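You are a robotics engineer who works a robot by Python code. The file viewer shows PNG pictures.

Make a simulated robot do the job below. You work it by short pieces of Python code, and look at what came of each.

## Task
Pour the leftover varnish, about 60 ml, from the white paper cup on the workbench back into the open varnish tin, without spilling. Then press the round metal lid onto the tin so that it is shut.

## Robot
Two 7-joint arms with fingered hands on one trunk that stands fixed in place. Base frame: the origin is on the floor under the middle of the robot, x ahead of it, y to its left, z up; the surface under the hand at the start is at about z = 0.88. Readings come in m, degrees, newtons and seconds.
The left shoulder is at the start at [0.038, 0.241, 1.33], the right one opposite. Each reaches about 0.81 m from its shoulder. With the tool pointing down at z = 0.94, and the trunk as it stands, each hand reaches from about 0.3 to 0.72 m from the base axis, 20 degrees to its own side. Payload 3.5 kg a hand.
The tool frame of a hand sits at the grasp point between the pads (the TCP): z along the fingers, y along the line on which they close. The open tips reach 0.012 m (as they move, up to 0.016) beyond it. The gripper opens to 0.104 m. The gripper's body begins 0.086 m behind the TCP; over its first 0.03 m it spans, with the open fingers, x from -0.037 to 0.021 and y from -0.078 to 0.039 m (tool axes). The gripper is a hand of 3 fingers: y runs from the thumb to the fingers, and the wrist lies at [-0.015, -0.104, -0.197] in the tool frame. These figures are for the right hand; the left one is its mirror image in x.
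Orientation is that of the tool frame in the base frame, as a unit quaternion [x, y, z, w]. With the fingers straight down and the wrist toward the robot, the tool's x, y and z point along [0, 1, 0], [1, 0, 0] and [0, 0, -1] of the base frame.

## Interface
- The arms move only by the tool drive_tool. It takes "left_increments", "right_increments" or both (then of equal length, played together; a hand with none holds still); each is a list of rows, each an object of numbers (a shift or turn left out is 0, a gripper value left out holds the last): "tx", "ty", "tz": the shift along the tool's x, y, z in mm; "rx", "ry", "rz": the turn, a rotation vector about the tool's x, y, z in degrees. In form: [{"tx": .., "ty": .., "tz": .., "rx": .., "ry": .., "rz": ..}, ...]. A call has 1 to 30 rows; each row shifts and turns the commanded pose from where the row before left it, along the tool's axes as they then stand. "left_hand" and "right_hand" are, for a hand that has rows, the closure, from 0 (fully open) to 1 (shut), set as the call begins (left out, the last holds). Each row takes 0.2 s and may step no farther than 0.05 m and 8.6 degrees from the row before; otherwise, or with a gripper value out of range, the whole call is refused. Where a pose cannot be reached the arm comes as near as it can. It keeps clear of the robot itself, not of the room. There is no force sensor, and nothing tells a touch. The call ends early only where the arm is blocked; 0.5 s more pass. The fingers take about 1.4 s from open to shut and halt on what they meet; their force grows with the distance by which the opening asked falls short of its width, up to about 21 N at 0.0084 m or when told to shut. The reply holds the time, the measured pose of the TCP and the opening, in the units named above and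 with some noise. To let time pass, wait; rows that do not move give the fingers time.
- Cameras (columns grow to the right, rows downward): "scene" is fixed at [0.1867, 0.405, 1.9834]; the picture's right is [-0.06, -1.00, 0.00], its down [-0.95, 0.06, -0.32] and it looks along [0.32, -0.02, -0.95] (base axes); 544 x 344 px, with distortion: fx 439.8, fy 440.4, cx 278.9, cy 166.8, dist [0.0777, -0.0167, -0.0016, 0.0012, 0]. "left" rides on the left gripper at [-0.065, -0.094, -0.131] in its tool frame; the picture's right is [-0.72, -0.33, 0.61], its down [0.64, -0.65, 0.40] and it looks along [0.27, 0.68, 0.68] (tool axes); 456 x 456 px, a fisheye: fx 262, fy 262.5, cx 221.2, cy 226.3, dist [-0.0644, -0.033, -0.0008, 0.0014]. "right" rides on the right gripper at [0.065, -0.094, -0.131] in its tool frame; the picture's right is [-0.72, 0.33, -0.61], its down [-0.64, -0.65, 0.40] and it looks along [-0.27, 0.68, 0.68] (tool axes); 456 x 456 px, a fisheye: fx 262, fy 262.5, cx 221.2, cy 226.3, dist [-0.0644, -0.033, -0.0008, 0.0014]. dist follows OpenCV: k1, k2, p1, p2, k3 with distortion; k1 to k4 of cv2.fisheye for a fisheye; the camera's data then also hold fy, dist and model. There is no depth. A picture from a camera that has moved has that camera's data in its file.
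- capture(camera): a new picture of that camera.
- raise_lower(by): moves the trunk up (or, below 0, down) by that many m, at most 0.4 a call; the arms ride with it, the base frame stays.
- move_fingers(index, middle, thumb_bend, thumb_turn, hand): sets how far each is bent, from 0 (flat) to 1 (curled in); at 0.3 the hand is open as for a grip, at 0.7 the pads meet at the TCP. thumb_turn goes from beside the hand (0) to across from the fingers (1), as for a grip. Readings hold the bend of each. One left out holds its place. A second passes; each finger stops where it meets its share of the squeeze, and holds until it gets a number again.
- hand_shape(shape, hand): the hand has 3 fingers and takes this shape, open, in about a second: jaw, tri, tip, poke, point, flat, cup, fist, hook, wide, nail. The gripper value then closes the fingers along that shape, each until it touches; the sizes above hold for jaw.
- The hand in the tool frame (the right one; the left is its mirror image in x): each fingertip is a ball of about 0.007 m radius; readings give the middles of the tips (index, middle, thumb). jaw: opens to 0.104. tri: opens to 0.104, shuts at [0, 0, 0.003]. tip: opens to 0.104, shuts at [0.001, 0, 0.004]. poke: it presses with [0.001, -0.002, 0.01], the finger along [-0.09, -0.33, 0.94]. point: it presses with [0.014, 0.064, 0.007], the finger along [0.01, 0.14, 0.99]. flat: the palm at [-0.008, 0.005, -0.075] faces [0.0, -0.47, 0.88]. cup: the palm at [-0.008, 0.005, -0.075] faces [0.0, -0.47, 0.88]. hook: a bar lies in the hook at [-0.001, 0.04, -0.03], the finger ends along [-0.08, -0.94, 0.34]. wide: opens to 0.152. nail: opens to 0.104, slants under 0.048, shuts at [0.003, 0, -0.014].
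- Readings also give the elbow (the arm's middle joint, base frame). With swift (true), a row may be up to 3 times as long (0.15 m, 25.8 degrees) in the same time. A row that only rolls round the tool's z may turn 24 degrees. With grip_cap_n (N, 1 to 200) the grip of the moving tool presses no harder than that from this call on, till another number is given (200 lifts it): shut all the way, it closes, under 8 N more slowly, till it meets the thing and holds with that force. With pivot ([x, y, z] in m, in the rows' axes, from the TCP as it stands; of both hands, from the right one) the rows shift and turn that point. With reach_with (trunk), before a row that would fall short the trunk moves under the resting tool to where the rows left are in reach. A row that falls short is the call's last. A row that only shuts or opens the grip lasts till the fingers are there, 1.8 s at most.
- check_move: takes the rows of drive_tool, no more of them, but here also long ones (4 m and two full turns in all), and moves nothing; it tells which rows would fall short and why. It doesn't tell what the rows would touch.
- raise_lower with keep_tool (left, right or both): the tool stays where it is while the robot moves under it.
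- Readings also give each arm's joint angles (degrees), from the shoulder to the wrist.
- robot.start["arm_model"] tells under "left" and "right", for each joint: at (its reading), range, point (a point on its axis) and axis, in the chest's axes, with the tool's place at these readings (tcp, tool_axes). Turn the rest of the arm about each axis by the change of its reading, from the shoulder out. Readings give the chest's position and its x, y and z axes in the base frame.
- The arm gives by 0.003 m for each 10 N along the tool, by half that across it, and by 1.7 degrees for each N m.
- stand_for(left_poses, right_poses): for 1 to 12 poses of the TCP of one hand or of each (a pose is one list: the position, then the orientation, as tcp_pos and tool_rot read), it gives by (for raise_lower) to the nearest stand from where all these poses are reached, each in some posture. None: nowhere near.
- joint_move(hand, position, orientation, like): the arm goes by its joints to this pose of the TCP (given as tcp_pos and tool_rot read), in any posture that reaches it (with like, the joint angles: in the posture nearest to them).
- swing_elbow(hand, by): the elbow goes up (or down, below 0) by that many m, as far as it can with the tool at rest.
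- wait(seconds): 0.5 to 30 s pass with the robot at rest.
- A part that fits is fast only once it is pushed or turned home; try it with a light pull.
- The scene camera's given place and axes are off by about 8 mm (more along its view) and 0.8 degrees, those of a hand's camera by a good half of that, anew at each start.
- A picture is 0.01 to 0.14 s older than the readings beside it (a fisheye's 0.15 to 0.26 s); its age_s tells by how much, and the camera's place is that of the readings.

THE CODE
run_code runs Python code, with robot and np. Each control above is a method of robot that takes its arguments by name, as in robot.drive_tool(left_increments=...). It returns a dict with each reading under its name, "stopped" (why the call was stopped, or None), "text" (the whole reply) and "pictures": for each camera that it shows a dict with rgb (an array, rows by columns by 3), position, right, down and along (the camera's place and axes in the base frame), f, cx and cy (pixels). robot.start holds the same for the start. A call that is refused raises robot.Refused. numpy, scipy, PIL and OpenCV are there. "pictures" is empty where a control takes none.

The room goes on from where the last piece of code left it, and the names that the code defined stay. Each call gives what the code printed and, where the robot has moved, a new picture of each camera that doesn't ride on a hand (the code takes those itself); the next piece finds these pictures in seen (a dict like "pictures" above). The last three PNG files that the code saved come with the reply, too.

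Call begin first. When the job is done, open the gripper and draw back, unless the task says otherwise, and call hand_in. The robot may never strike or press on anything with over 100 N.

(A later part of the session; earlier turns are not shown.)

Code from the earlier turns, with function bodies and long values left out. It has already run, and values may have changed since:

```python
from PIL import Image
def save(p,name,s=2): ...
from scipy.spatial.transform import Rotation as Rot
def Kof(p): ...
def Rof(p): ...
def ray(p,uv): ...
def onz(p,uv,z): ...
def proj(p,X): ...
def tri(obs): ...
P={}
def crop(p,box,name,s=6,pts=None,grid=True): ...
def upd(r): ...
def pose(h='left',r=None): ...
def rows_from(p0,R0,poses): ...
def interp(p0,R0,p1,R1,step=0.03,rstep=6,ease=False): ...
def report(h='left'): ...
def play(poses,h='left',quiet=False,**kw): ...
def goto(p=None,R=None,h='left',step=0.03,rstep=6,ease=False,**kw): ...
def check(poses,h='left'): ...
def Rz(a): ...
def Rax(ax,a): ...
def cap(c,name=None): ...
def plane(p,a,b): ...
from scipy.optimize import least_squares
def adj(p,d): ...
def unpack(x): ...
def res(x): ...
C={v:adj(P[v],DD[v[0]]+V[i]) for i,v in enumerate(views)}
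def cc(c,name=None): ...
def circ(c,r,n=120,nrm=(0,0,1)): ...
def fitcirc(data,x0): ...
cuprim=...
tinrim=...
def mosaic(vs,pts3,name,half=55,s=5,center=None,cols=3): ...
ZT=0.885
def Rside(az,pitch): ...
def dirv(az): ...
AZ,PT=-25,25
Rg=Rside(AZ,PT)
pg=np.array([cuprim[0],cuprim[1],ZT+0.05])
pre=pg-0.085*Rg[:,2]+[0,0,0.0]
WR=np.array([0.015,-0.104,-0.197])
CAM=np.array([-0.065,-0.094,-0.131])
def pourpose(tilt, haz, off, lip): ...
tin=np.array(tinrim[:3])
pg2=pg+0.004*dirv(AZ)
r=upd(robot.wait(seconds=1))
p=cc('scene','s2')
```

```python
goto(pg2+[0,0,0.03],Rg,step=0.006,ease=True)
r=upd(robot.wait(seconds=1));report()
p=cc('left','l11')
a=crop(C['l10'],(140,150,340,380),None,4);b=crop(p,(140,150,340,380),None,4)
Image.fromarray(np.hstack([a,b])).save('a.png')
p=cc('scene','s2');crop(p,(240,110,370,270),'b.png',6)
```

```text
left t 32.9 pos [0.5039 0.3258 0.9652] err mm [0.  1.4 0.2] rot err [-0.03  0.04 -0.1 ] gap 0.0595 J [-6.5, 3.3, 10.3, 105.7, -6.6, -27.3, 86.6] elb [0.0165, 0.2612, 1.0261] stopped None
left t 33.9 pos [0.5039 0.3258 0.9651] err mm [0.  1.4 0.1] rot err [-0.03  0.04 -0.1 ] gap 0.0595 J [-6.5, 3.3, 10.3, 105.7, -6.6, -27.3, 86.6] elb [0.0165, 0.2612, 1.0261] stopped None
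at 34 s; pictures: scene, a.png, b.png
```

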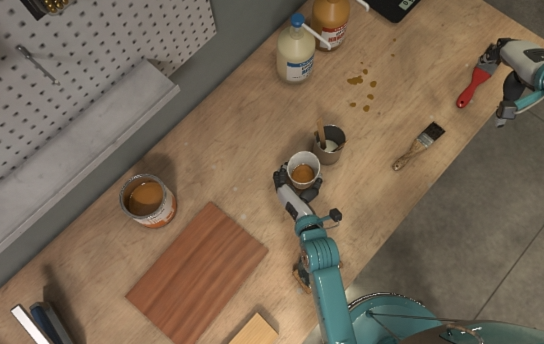

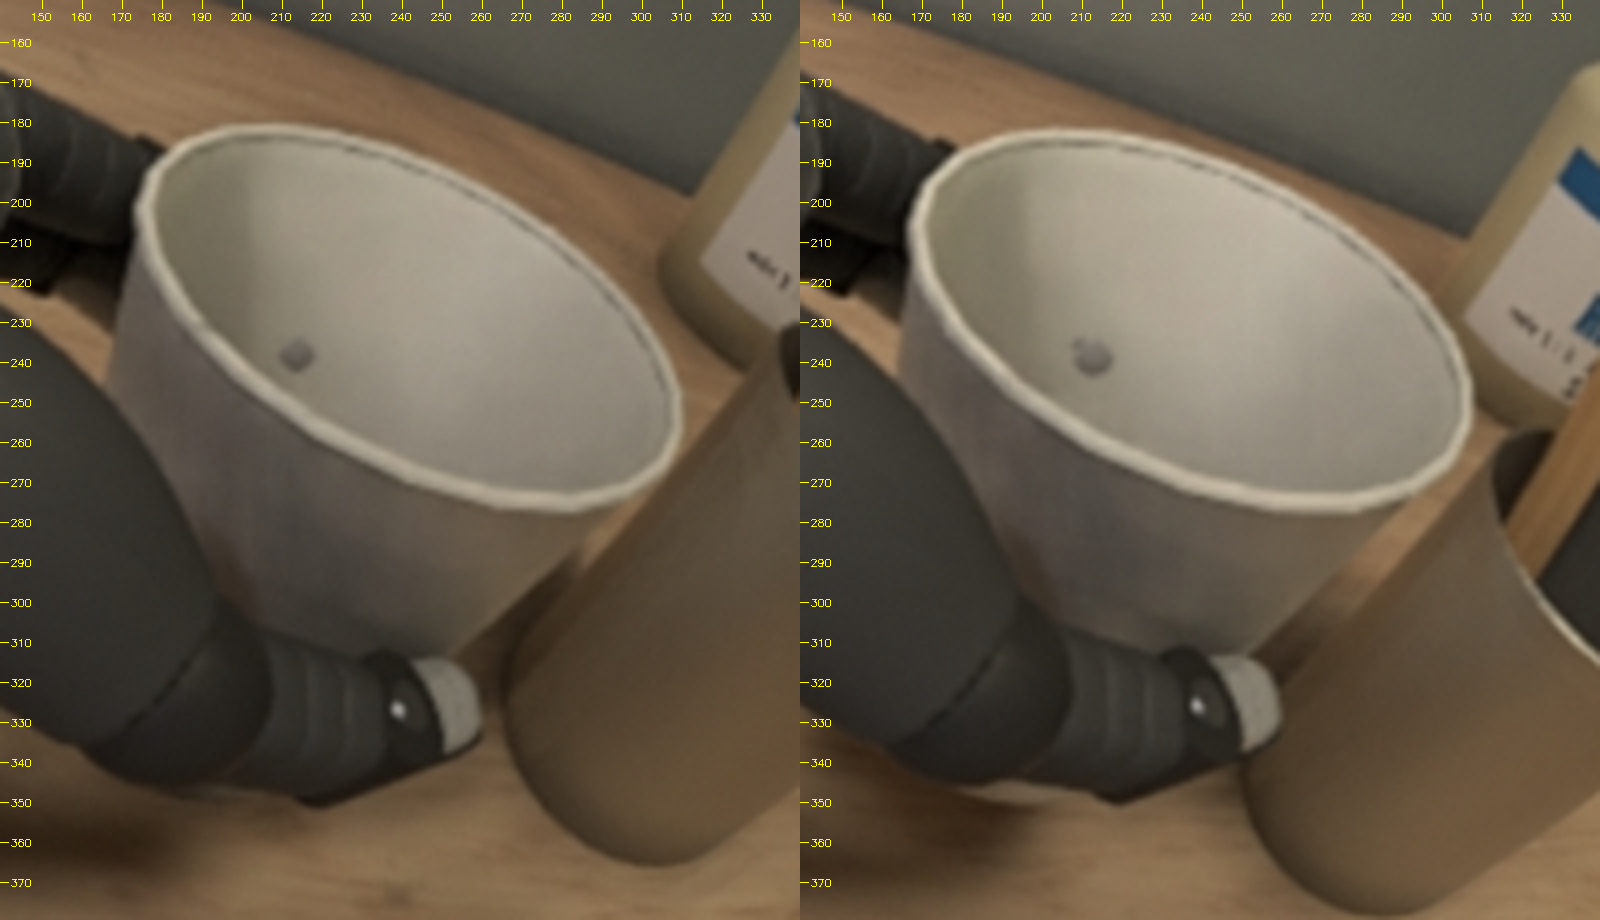

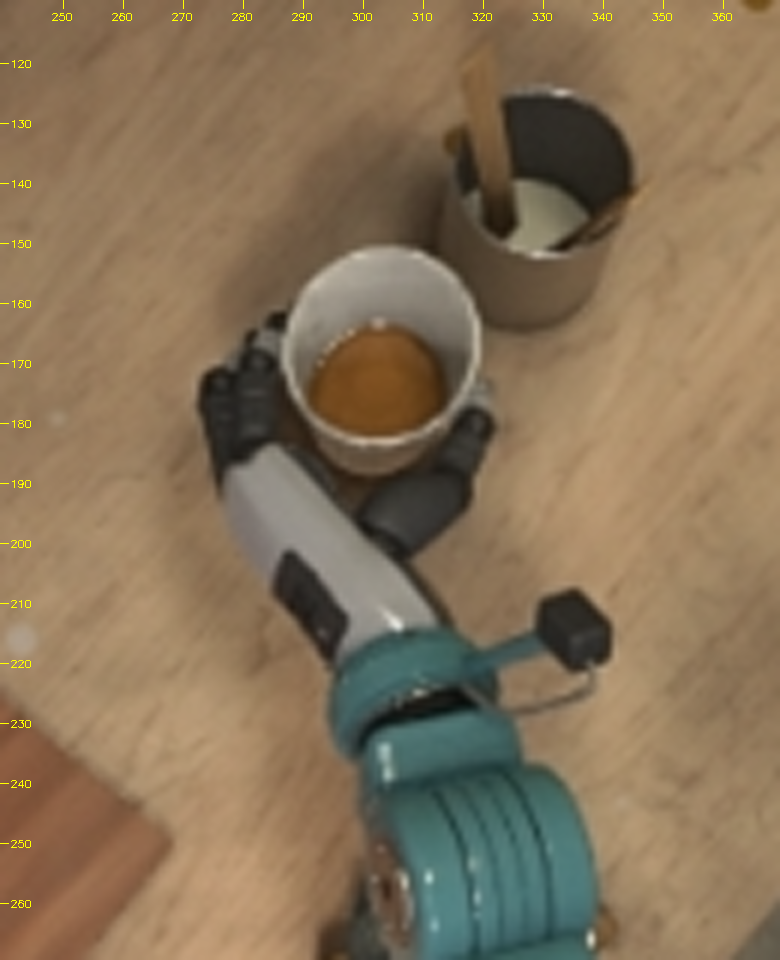

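```python
goto([0.49,0.36,1.07],Rg,step=0.02,ease=True)
HAZ,OFF=55,40
R0=Rside(HAZ-OFF,PT)
goto([0.39,0.70,1.075],R0,step=0.022,rstep=4,ease=True)
r=upd(robot.wait(seconds=1));report()
p=cc('left','l12');save(p,'a.png')
p=cc('scene','s3');crop(p,(70,130,270,300),'b.png',5)
```

```text
left t 36.0 pos [0.4904 0.36   1.0681] err mm [ 0.4  0.  -1.9] rot err [-0.03  0.04 -0.1 ] gap 0.0593 J [-7.5, 17.3, 11.6, 124.0, 1.6, -47.4, 93.0] elb [0.0143, 0.3353, 1.0433] stopped None
left t 41.4 pos [0.3921 0.7018 1.0734] err mm [ 2.1  1.8 -1.6] rot err [ 0.31  0.   -0.09] gap 0.0595 J [-4.5, 25.7, 43.4, 100.2, -1.6, -45.1, 100.8] elb [0.0242, 0.3905, 1.0642] stopped None
left t 42.4 pos [0.3924 0.7015 1.0733] err mm [ 2.4  1.5 -1.7] rot err [ 0.31  0.   -0.09] gap 0.0598 J [-4.4, 25.7, 43.4, 100.2, -1.7, -45.1, 100.8] elb [0.0242, 0.3905, 1.0642] stopped None
at 42 s; pictures: scene, a.png, b.png
```

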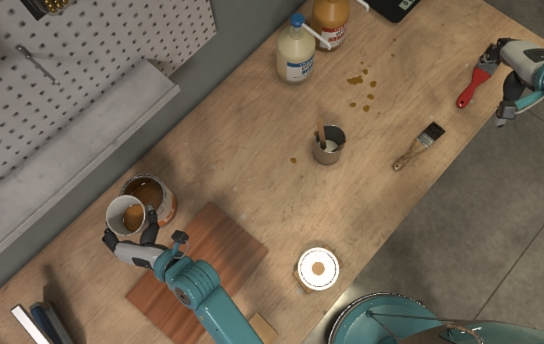

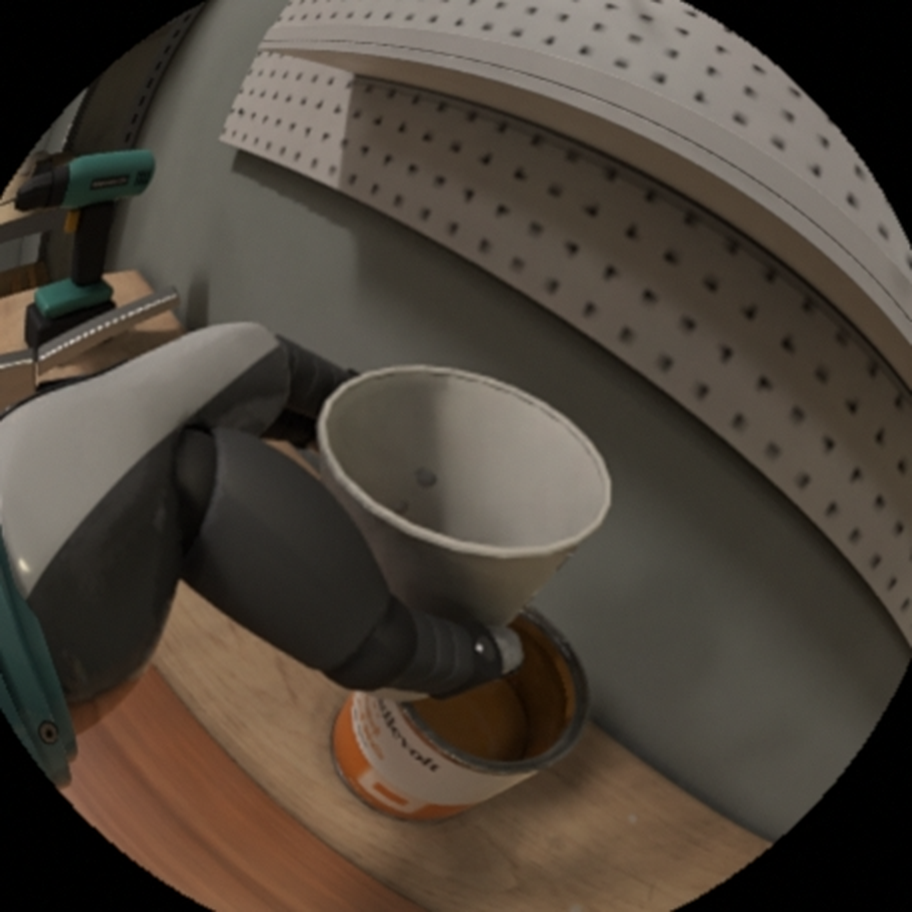

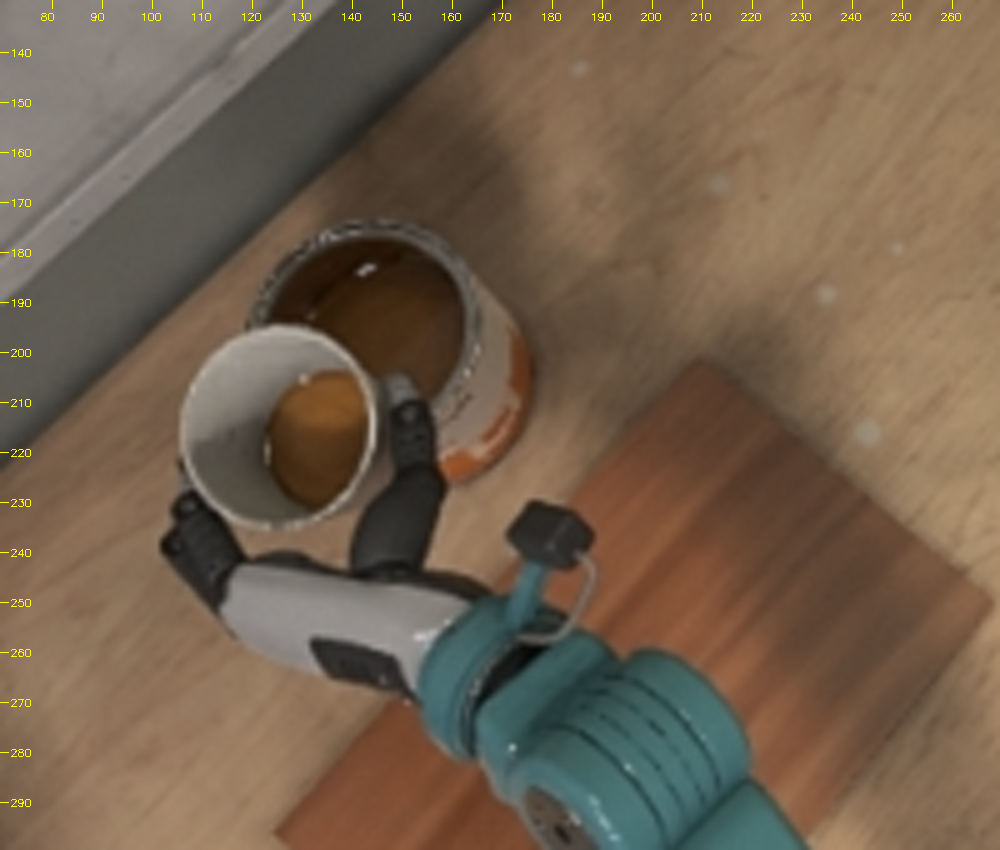

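```python
from scipy.ndimage import map_coordinates, gaussian_filter
def rimpts(x,n=120):
    # x in tool frame: centre(3), tilt(2), radii(2); upright axis = Rg.T@z
    B=Rg.T@Rz(AZ)  # columns: fwd,left,up in the tool frame
    B=B@Rot.from_rotvec([x[3],x[4],0]).as_matrix()
    t=np.linspace(0,2*np.pi,n,endpoint=False)
    return x[:3]+np.outer(x[5]*np.cos(t),B[:,0])+np.outer(x[6]*np.sin(t),B[:,1]),B
def fitrim(views,tcp,x0,prior=True):
    p,R=tcp
    x=np.array(x0,float)
    for w in [8,5,3,2]:
        tg=[]
        for v in views:
            g=gaussian_filter(v['rgb'].astype(float).mean(2),0.6)
            q=proj(v,rimpts(x,72)[0]@R.T+p);t=np.roll(q,-1,0)-np.roll(q,1,0);t/=np.linalg.norm(t,axis=1)[:,None];n=np.c_[-t[:,1],t[:,0]]
            ww=w if v['model']=='fisheye' else min(w,3)
            s=np.arange(-ww,ww+.01,.1);d=2.2 if v['model']=='fisheye' else 1.3
            def I(o):
                pts=q[:,None,:]+n[:,None,:]*(s+o)[None,:,None];return map_coordinates(g,[pts[...,1],pts[...,0]],order=1)
            sc=np.minimum(I(0)-I(-d),I(0)-I(d));k=sc.argmax(1)
            tg.append((q+n*s[k][:,None],n,(sc.max(1)>4)*1.))
        def f(x):
            r=[(((proj(v,rimpts(x,72)[0]@R.T+p)-T)*n).sum(1)*wt) for v,(T,n,wt) in zip(views,tg)]
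            r.append((x[5:]-[0.0415,0.0375])/0.0004);r.append((x[:5]-x0[:5])/np.array([.01,.01,.01,.3,.3]))
            return np.concatenate(r)
        s_=least_squares(f,x,loss='soft_l1',f_scale=.5,x_scale=[.01]*3+[.3,.3,.01,.01]);x=s_.x
    B=rimpts(x)[1]
    print('rim centre(fwd,left,up) mm',np.round((Rg.T@Rz(AZ)).T@x[:3]*1000,1),'tilt about fwd,left',np.round(np.degrees(x[3:5]),1),'r',x[5:],'rms',np.sqrt(np.mean(s_.fun**2)).round(2))
    return x
x0=np.r_[Rg.T@(np.array(cuprim[:3])-pg2),0,0,.0415,.0375]
x10=fitrim([C['l10']],P['l10']['tcp'],x0)
x11=fitrim([C['l11'],C['s2']],P['l11']['tcp'],x10)
x0b=x11.copy();x0b[:3]+=Rg.T@Rz(AZ)@[-.003,.002,0]
x12=fitrim([C['l12'],C['s3']],P['l12']['tcp'],x0b)
p,R=P['l12']['tcp'];pts=np.r_[rimpts(x12,40)[0]@R.T+p]
a=crop(C['l12'],(140,160,330,420),None,4,np.r_[proj(C['l12'],pts),proj(C['l12'],circ(tinrim[:3],tinrim[3],40))])
b=crop(C['s3'],(90,150,190,280),None,8,np.r_[proj(C['s3'],pts)])
Image.fromarray(np.hstack([a,b])).save('a.png')
```

```text
rim centre(fwd,left,up) mm [-3.3  4.  44.1] tilt about fwd,left [0.5 1.3] r [0.0415 0.0375] rms 0.21
rim centre(fwd,left,up) mm [-8.4  0.6 46. ] tilt about fwd,left [-0.1 -2.2] r [0.0395 0.0363] rms 0.67
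rim centre(fwd,left,up) mm [-12.3   1.3  44.6] tilt about fwd,left [ 0.  -6.6] r [0.0397 0.036 ] rms 0.62
at 42 s; pictures: a.png
```

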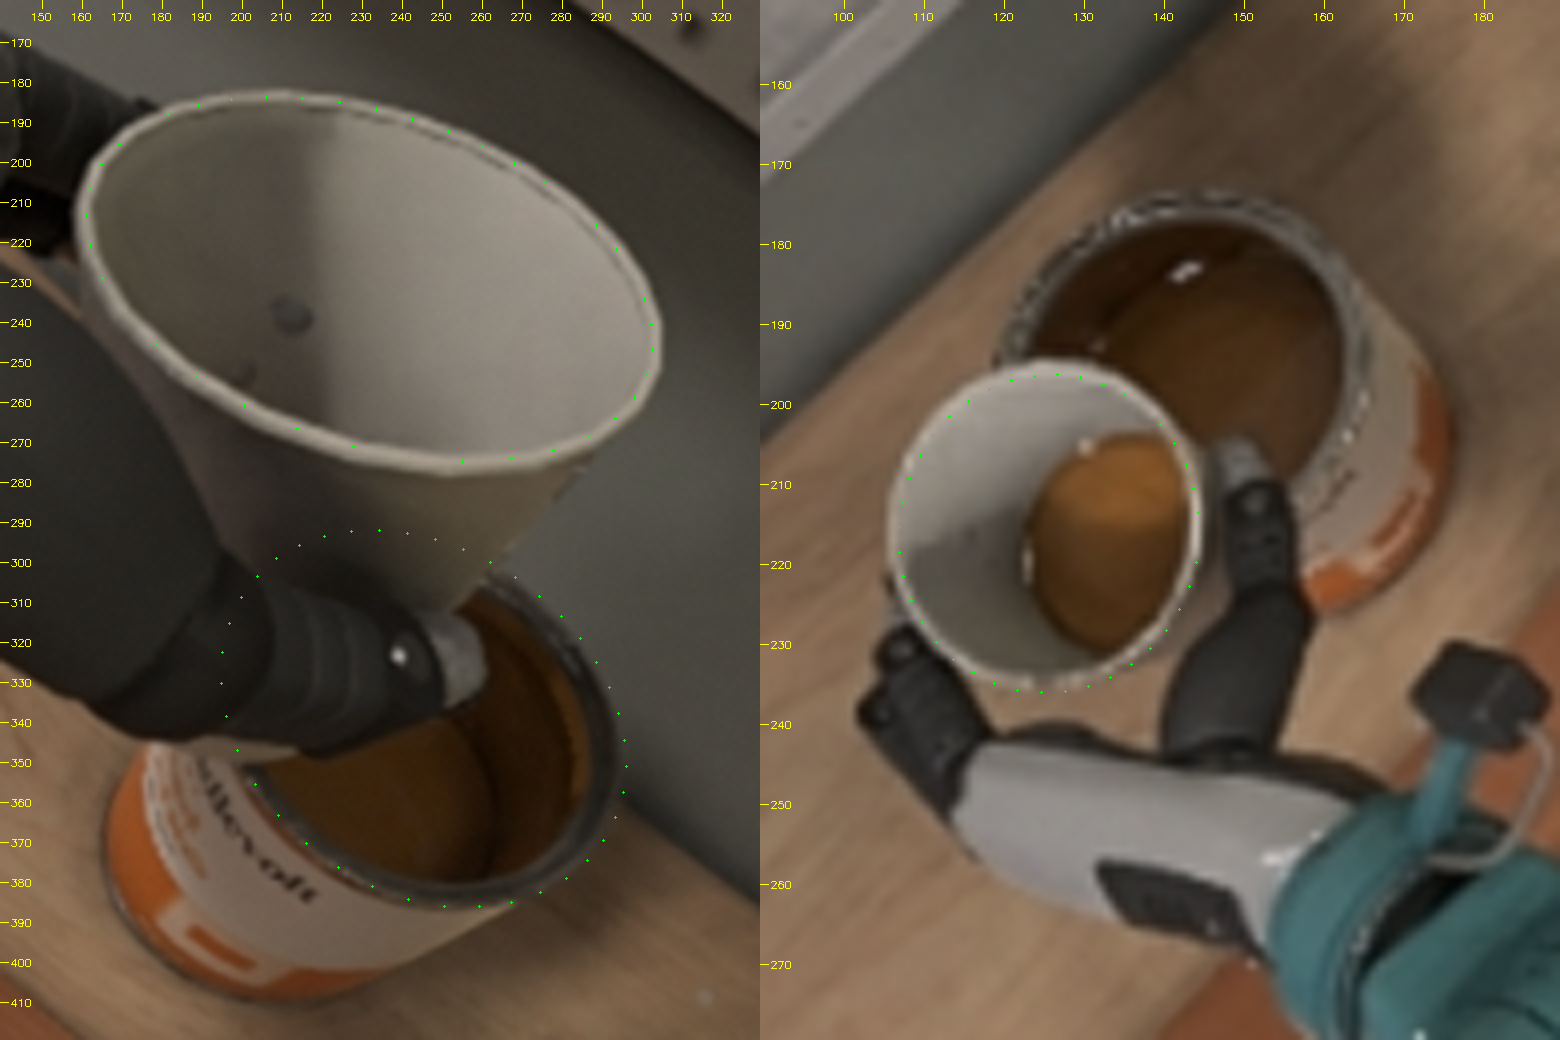

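```python
upd(robot.wait(seconds=3));report()
cc('left','l13');cc('scene','s4')
x13=fitrim([C['l13'],C['s4']],P['l13']['tcp'],x12)
def cupmodel(x):
    pts,B=rimpts(x,72);bot=x[:3]-0.098*B[:,2]+0.028*(np.outer(np.cos(np.linspace(0,6.283,72)),B[:,0])+np.outer(np.sin(np.linspace(0,6.283,72)),B[:,1]))
    return pts,bot,B
def pourpose2(x,tilt,haz,off,lip):
    pts,bot,B=cupmodel(x)
    R0=Rside(haz-off,PT)
    up=R0@B[:,2];ax=np.cross(up,[0,0,1]);R0=Rot.from_rotvec(ax/np.linalg.norm(ax)*np.arcsin(np.linalg.norm(ax))).as_matrix()@R0
    h=dirv(haz);b=dirv(haz-90)
    l0=R0@x[:3]+0.037*b
    T=Rax(h,tilt)
    return lip-T@l0,T@R0
THUMB=[((0.0005,-0.038,0.003),0.008),((0,-0.046,-0.012),0.010),((0,-0.05,-0.035),0.012),((0,-0.042,-0.05),0.016),((0,-0.03,-0.07),0.018)]
def clear(x,p,R):
    pts,bot,B=cupmodel(x)
    S_=np.concatenate([pts*(1-s)+bot*s for s in np.linspace(0,1,12)])@R.T+p
    def dist(Q):
        Q=np.atleast_2d(Q);rr=np.maximum(np.hypot(*(Q[:,:2]-tin[:2]).T)-0.054,0);dz=np.maximum(Q[:,2]-tin[2],0);return np.hypot(rr,dz).min()
    return 'cup %.3f thumb %.3f cam %.3f'%(dist(S_),min(dist(p+R@np.array(c))-r for c,r in THUMB),dist(p+R@CAM)-0.022)
HAZ,OFF=45,18
b=dirv(HAZ-90)
TS=[0,20,40,55,65,80,95,110,125];DZ=[.12,.107,.085,.066,.054,.042,.033,.027,.025]
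path=[]
for t,dz in zip(TS,DZ):
    p,R=pourpose2(x13,t,HAZ,OFF,tin-0.01*b+[0,0,dz]);path.append((p,R));print(t,p,'wrist',p+R@WR,'cam',p+R@CAM,clear(x13,p,R))
check(path)
```

```text
left t 45.4 pos [0.3923 0.7016 1.0733] err mm [ 2.3  1.6 -1.7] rot err [ 0.31  0.   -0.09] gap 0.0604 J [-4.4, 25.7, 43.4, 100.2, -1.7, -45.1, 100.8] elb [0.0242, 0.3905, 1.0642] stopped None
rim centre(fwd,left,up) mm [-12.4   1.2  44.2] tilt about fwd,left [ 0.5 -7. ] r [0.0398 0.0358] rms 0.62
0 [0.426  0.7401 1.0712] wrist [0.3169 0.5686 1.1637] cam [0.3998 0.6224 1.1966] cup 0.022 thumb 0.065 cam 0.183
20 [0.4164 0.7496 1.0724] wrist [0.3279 0.5577 1.1442] cam [0.4178 0.6044 1.168 ] cup 0.018 thumb 0.054 cam 0.157
40 [0.4109 0.7552 1.0683] wrist [0.3366 0.549  1.1108] cam [0.431  0.5913 1.1227] cup 0.030 thumb 0.039 cam 0.118
55 [0.4098 0.7563 1.0639] wrist [0.341  0.5445 1.0808] cam [0.4367 0.5856 1.0828] cup 0.036 thumb 0.028 cam 0.087
65 [0.4105 0.7555 1.0617] wrist [0.3427 0.5428 1.0607] cam [0.4383 0.584  1.056 ] cup 0.036 thumb 0.021 cam 0.068
80 [0.4139 0.7522 1.0636] wrist [0.3434 0.5421 1.0362] cam [0.4372 0.5851 1.0216] cup 0.039 thumb 0.018 cam 0.049
95 [0.4197 0.7464 1.0668] wrist [0.3418 0.5437 1.0148] cam [0.4321 0.5902 0.9914] cup 0.034 thumb 0.018 cam 0.041
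110 [0.4275 0.7386 1.0705] wrist [0.338  0.5475 0.9974] cam [0.4232 0.5991 0.9668] cup 0.028 thumb 0.019 cam 0.034
125 [0.4368 0.7292 1.075 ] wrist [0.3322 0.5533 0.9858] cam [0.4113 0.611  0.9501] cup 0.026 thumb 0.024 cam 0.027
every row is in reach
left fingertips at the last pose, as now bent (base frame): [[0.464, 0.728, 1.099], [0.452, 0.729, 1.11], [0.417, 0.74, 1.044]]
at 45 s; pictures: scene
```

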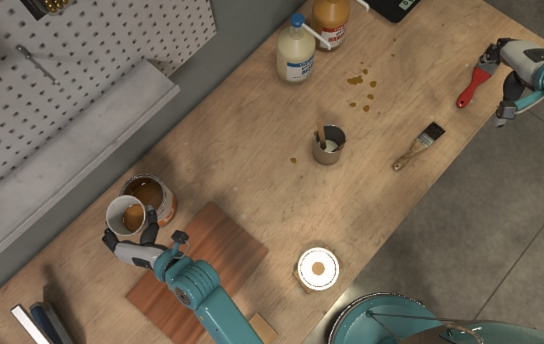

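```python
HAZ,OFF=47,22
b=dirv(HAZ-90);XC=x13.copy()
def pp(t,back=0.01):
    return pourpose2(XC,t,HAZ,OFF,tin-back*b+[0,0,np.interp(t,TS,DZ)])
goto(*pp(0),step=0.015,rstep=3,ease=True)
play([pp(t) for t in np.arange(2.5,50.1,2.5)])
upd(robot.wait(seconds=1));report()
cc('left','l14');cc('scene','s5')
x14=fitrim([C['l14'],C['s5']],P['l14']['tcp'],XC)
def showpour(lv,sv,x):
    p,R=P[lv]['tcp'];pts=rimpts(x,72)[0]@R.T+p;lip=pts[pts[:,2].argmin()]
    print('lip rel. tin (along pour, across, up)',np.round([(lip-tin)@b,(lip-tin)@dirv(HAZ),lip[2]-tin[2]],4),'tilt',np.degrees(np.arccos((R@rimpts(x)[1][:,2])[2])).round(1),clear(x,p,R))
    a=crop(C[lv],(130,140,430,420),None,3,np.r_[proj(C[lv],pts[::3]),proj(C[lv],circ(tinrim[:3],tinrim[3],30))])
    bb=crop(C[sv],(80,140,200,260),None,7,np.r_[proj(C[sv],pts[::3])])
    Image.fromarray(np.hstack([a,bb])).save('a.png')
showpour('l14','s5',x14)
```

```text
left t 47.1 pos [0.4258 0.7406 1.0711] err mm [ 0.9  2.  -0.1] rot err [ 0.19  0.13 -0.23] gap 0.058 J [11.7, 30.0, 37.0, 87.0, -14.5, -55.5, 104.0] elb [0.0977, 0.4041, 1.085] stopped None
left t 51.6 pos [0.4081 0.7559 1.0637] err mm [ 0.   1.6 -1.3] rot err [-0.17  0.03 -0.24] gap 0.0583 J [8.6, 34.1, 21.6, 78.4, -52.4, -54.6, 102.6] elb [0.0909, 0.4165, 1.0902] stopped None
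left t 52.9 pos [0.4082 0.7557 1.0635] err mm [ 0.1  1.4 -1.5] rot err [-0.2  -0.02 -0.14] gap 0.0583 J [8.6, 34.0, 21.6, 78.4, -52.4, -54.6, 102.6] elb [0.0909, 0.4165, 1.0902] stopped None
rim centre(fwd,left,up) mm [-17.3   2.8  41.5] tilt about fwd,left [  1.9 -12.8] r [0.0405 0.0364] rms 0.53
lip rel. tin (along pour, across, up) [-0.0143 -0.0033  0.0727] tilt 49.2 cup 0.036 thumb 0.030 cam 0.101
at 53 s; pictures: scene, a.png
```

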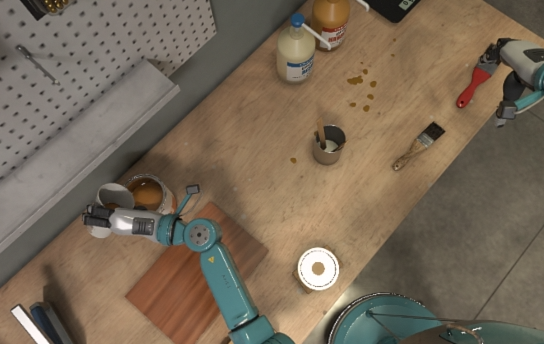

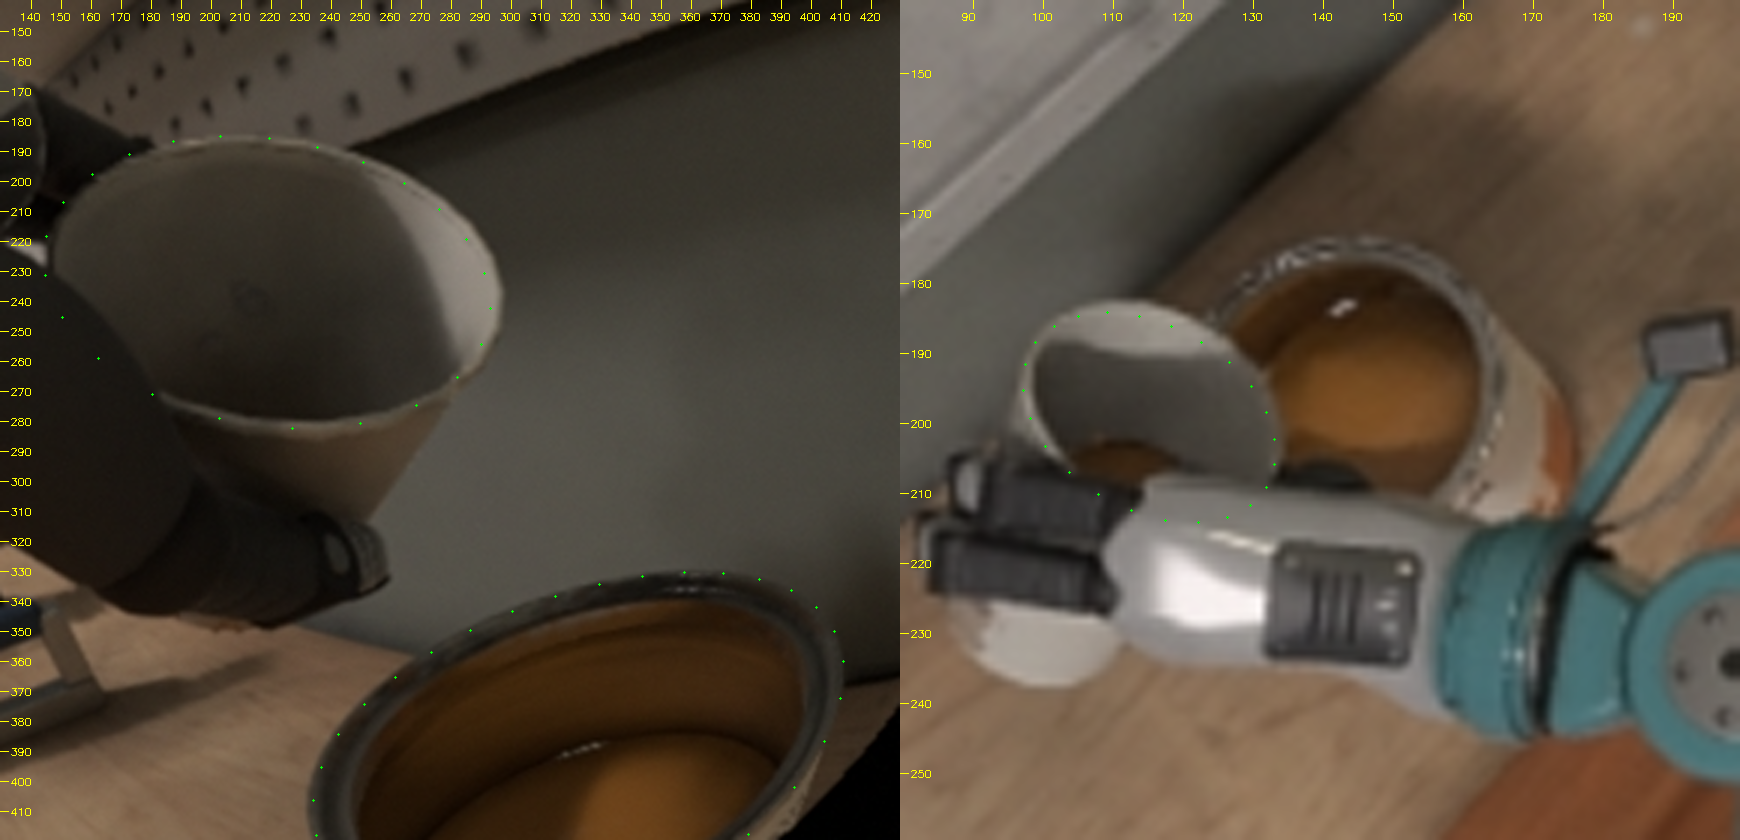

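```python
XN=x14.copy();XN[:3]+=Rg.T@Rz(AZ)@[0.0015,0,0]
def pp2(t,back=0.008):
    _,R=pourpose2(XC,t,HAZ,OFF,tin)
    pts=rimpts(XN,720)[0]@R.T;l=pts[pts[:,2].argmin()]
    return tin-back*b+[0,0,np.interp(t,TS,DZ)]-l,R
for t in [50,65,80,95,110,122]:
    p,R=pp2(t);print(t,p,clear(XN,p,R),np.degrees(np.arccos((R@rimpts(XN)[1][:,2])[2])).round(1))
goto(*pp2(50),step=0.003,quiet=True)
play([pp2(t) for t in np.arange(52.5,95.1,2.5)])
cc('left','l15');cc('scene','s6')
showpour('l15','s6',XN)
save(C['l15'],'b.png')
```

```text
50 [0.4147 0.7536 1.0639] cup 0.032 thumb 0.031 cam 0.101 49.3
65 [0.4137 0.7522 1.0594] cup 0.034 thumb 0.020 cam 0.073 64.2
80 [0.4156 0.7485 1.0606] cup 0.038 thumb 0.017 cam 0.055 79.1
95 [0.4202 0.7428 1.0635] cup 0.033 thumb 0.018 cam 0.047 94.0
110 [0.4266 0.7349 1.067 ] cup 0.027 thumb 0.019 cam 0.041 108.9
122 [0.4329 0.7277 1.0709] cup 0.025 thumb 0.023 cam 0.037 120.9
left t 58.1 pos [0.4211 0.7427 1.0621] err mm [ 0.9 -0.1 -1.4] rot err [-0.19  0.12  0.05] gap 0.0582 J [11.8, 38.8, 2.1, 62.1, -81.6, -61.1, 100.0] elb [0.1036, 0.4296, 1.1018] stopped None
lip rel. tin (along pour, across, up) [-0.0072  0.0008  0.0317] tilt 94.0 cup 0.032 thumb 0.016 cam 0.047
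at 59 s; pictures: scene, a.png, b.png
```

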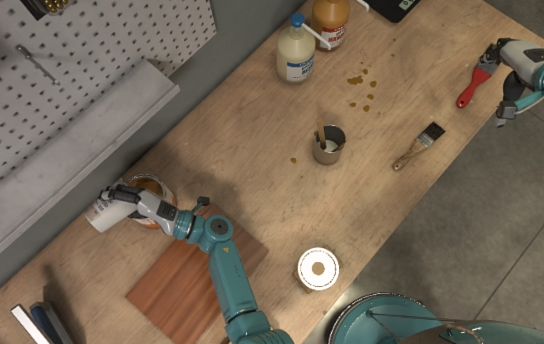

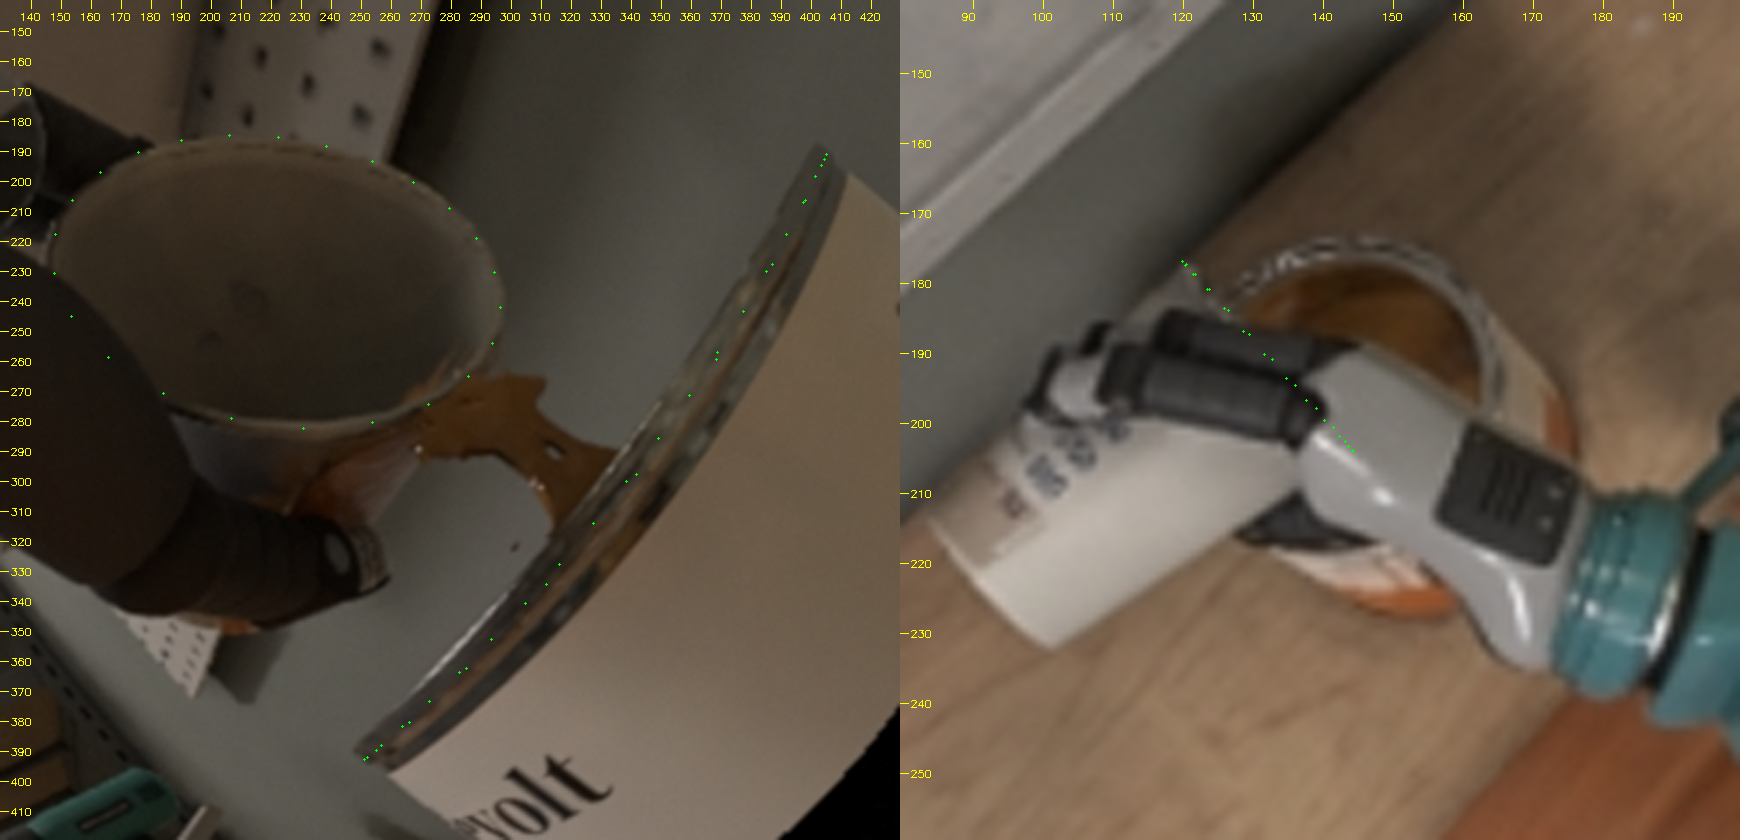

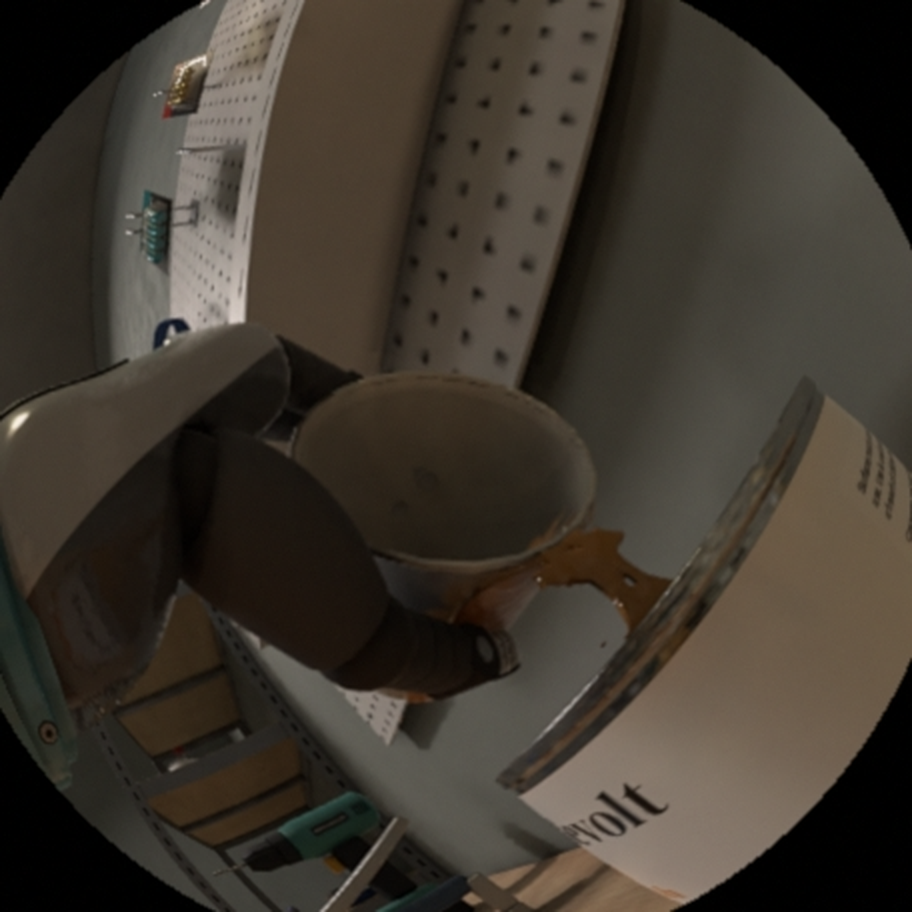

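```python
upd(robot.wait(seconds=2))
cc('left','l16')
play([pp2(t) for t in np.arange(96.5,122.1,1.5)])
cc('left','l17')
upd(robot.wait(seconds=5))
cc('left','l18')
def bright(p,g=0.7): q=dict(p);q['rgb']=((p['rgb']/255.)**g*255).astype(np.uint8);return q
Image.fromarray(np.hstack([crop(bright(C[k]),(150,160,350,400),None,3) for k in ['l16','l17','l18']])).save('a.png')
save(bright(C['l18']),'b.png')
```

```text
left t 69.3 pos [0.4341 0.7283 1.0687] err mm [ 1.2  0.6 -2.2] rot err [-0.33  0.36 -0.28] gap 0.0582 J [13.4, 41.4, -7.4, 54.8, -93.8, -62.9, 91.3] elb [0.1093, 0.436, 1.111] stopped None
at 75 s; pictures: scene, a.png, b.png
```

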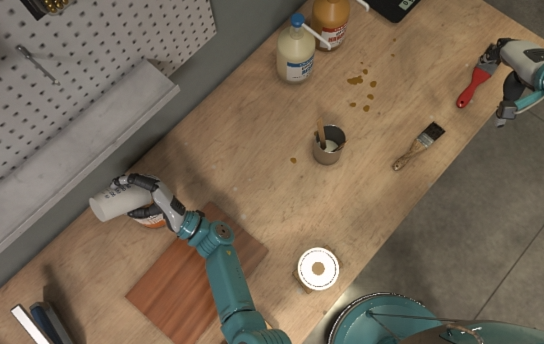

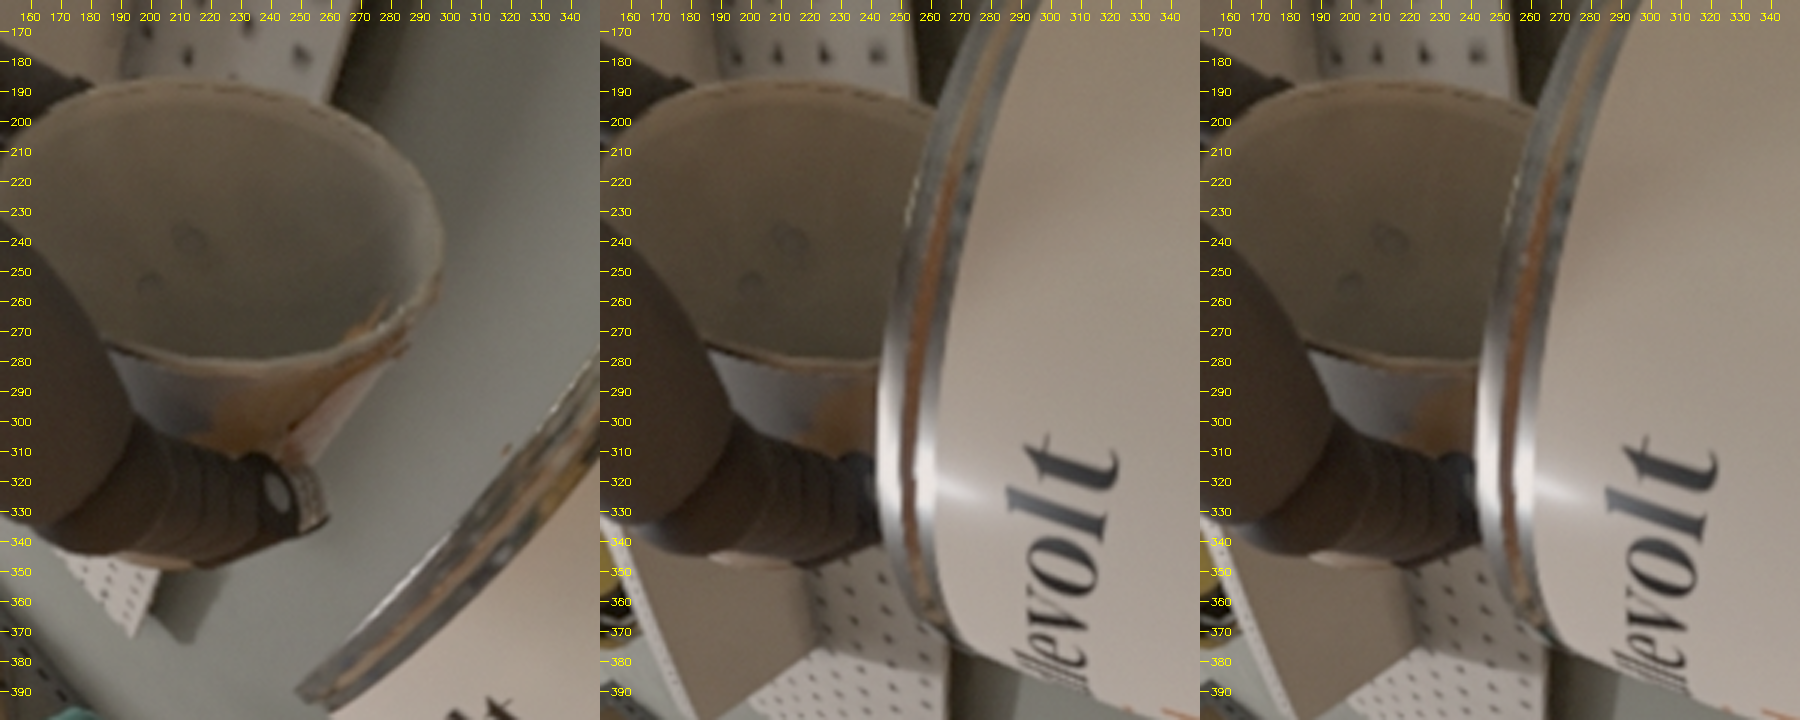

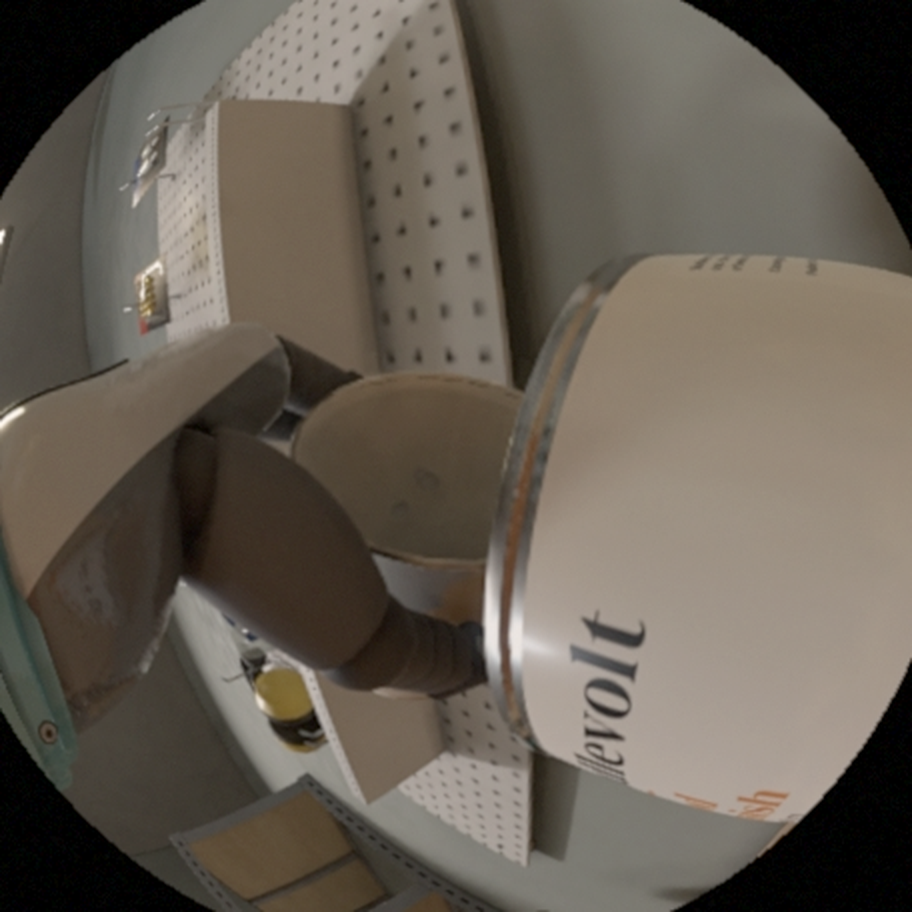

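```python
upd(robot.wait(seconds=12))
play([pp2(t) for t in np.arange(119,94.9,-3)])
upd(robot.wait(seconds=3))
cc('left','l19')
play([pp2(t) for t in np.arange(91,49,-4)])
upd(robot.wait(seconds=3))
cc('left','l20');cc('scene','s7')
Image.fromarray(np.hstack([crop(bright(C[k]),(150,160,350,400),None,4) for k in ['l19','l20']])).save('a.png')
crop(bright(C['s7']),(80,140,200,260),'b.png',7)
```

```text
left t 89.3 pos [0.4225 0.7438 1.0628] err mm [ 2.3  1.  -0.7] rot err [-0.1   0.1   0.05] gap 0.0582 J [11.9, 39.1, 1.8, 61.7, -81.5, -61.1, 100.4] elb [0.1038, 0.4304, 1.1054] stopped None
left t 95.3 pos [0.4155 0.7549 1.062 ] err mm [ 1.1  1.5 -1.5] rot err [-0.1   0.17 -0.17] gap 0.0582 J [10.0, 34.4, 20.0, 76.8, -53.4, -55.0, 103.0] elb [0.0937, 0.4177, 1.0914] stopped None
at 99 s; pictures: scene, a.png, b.png
```

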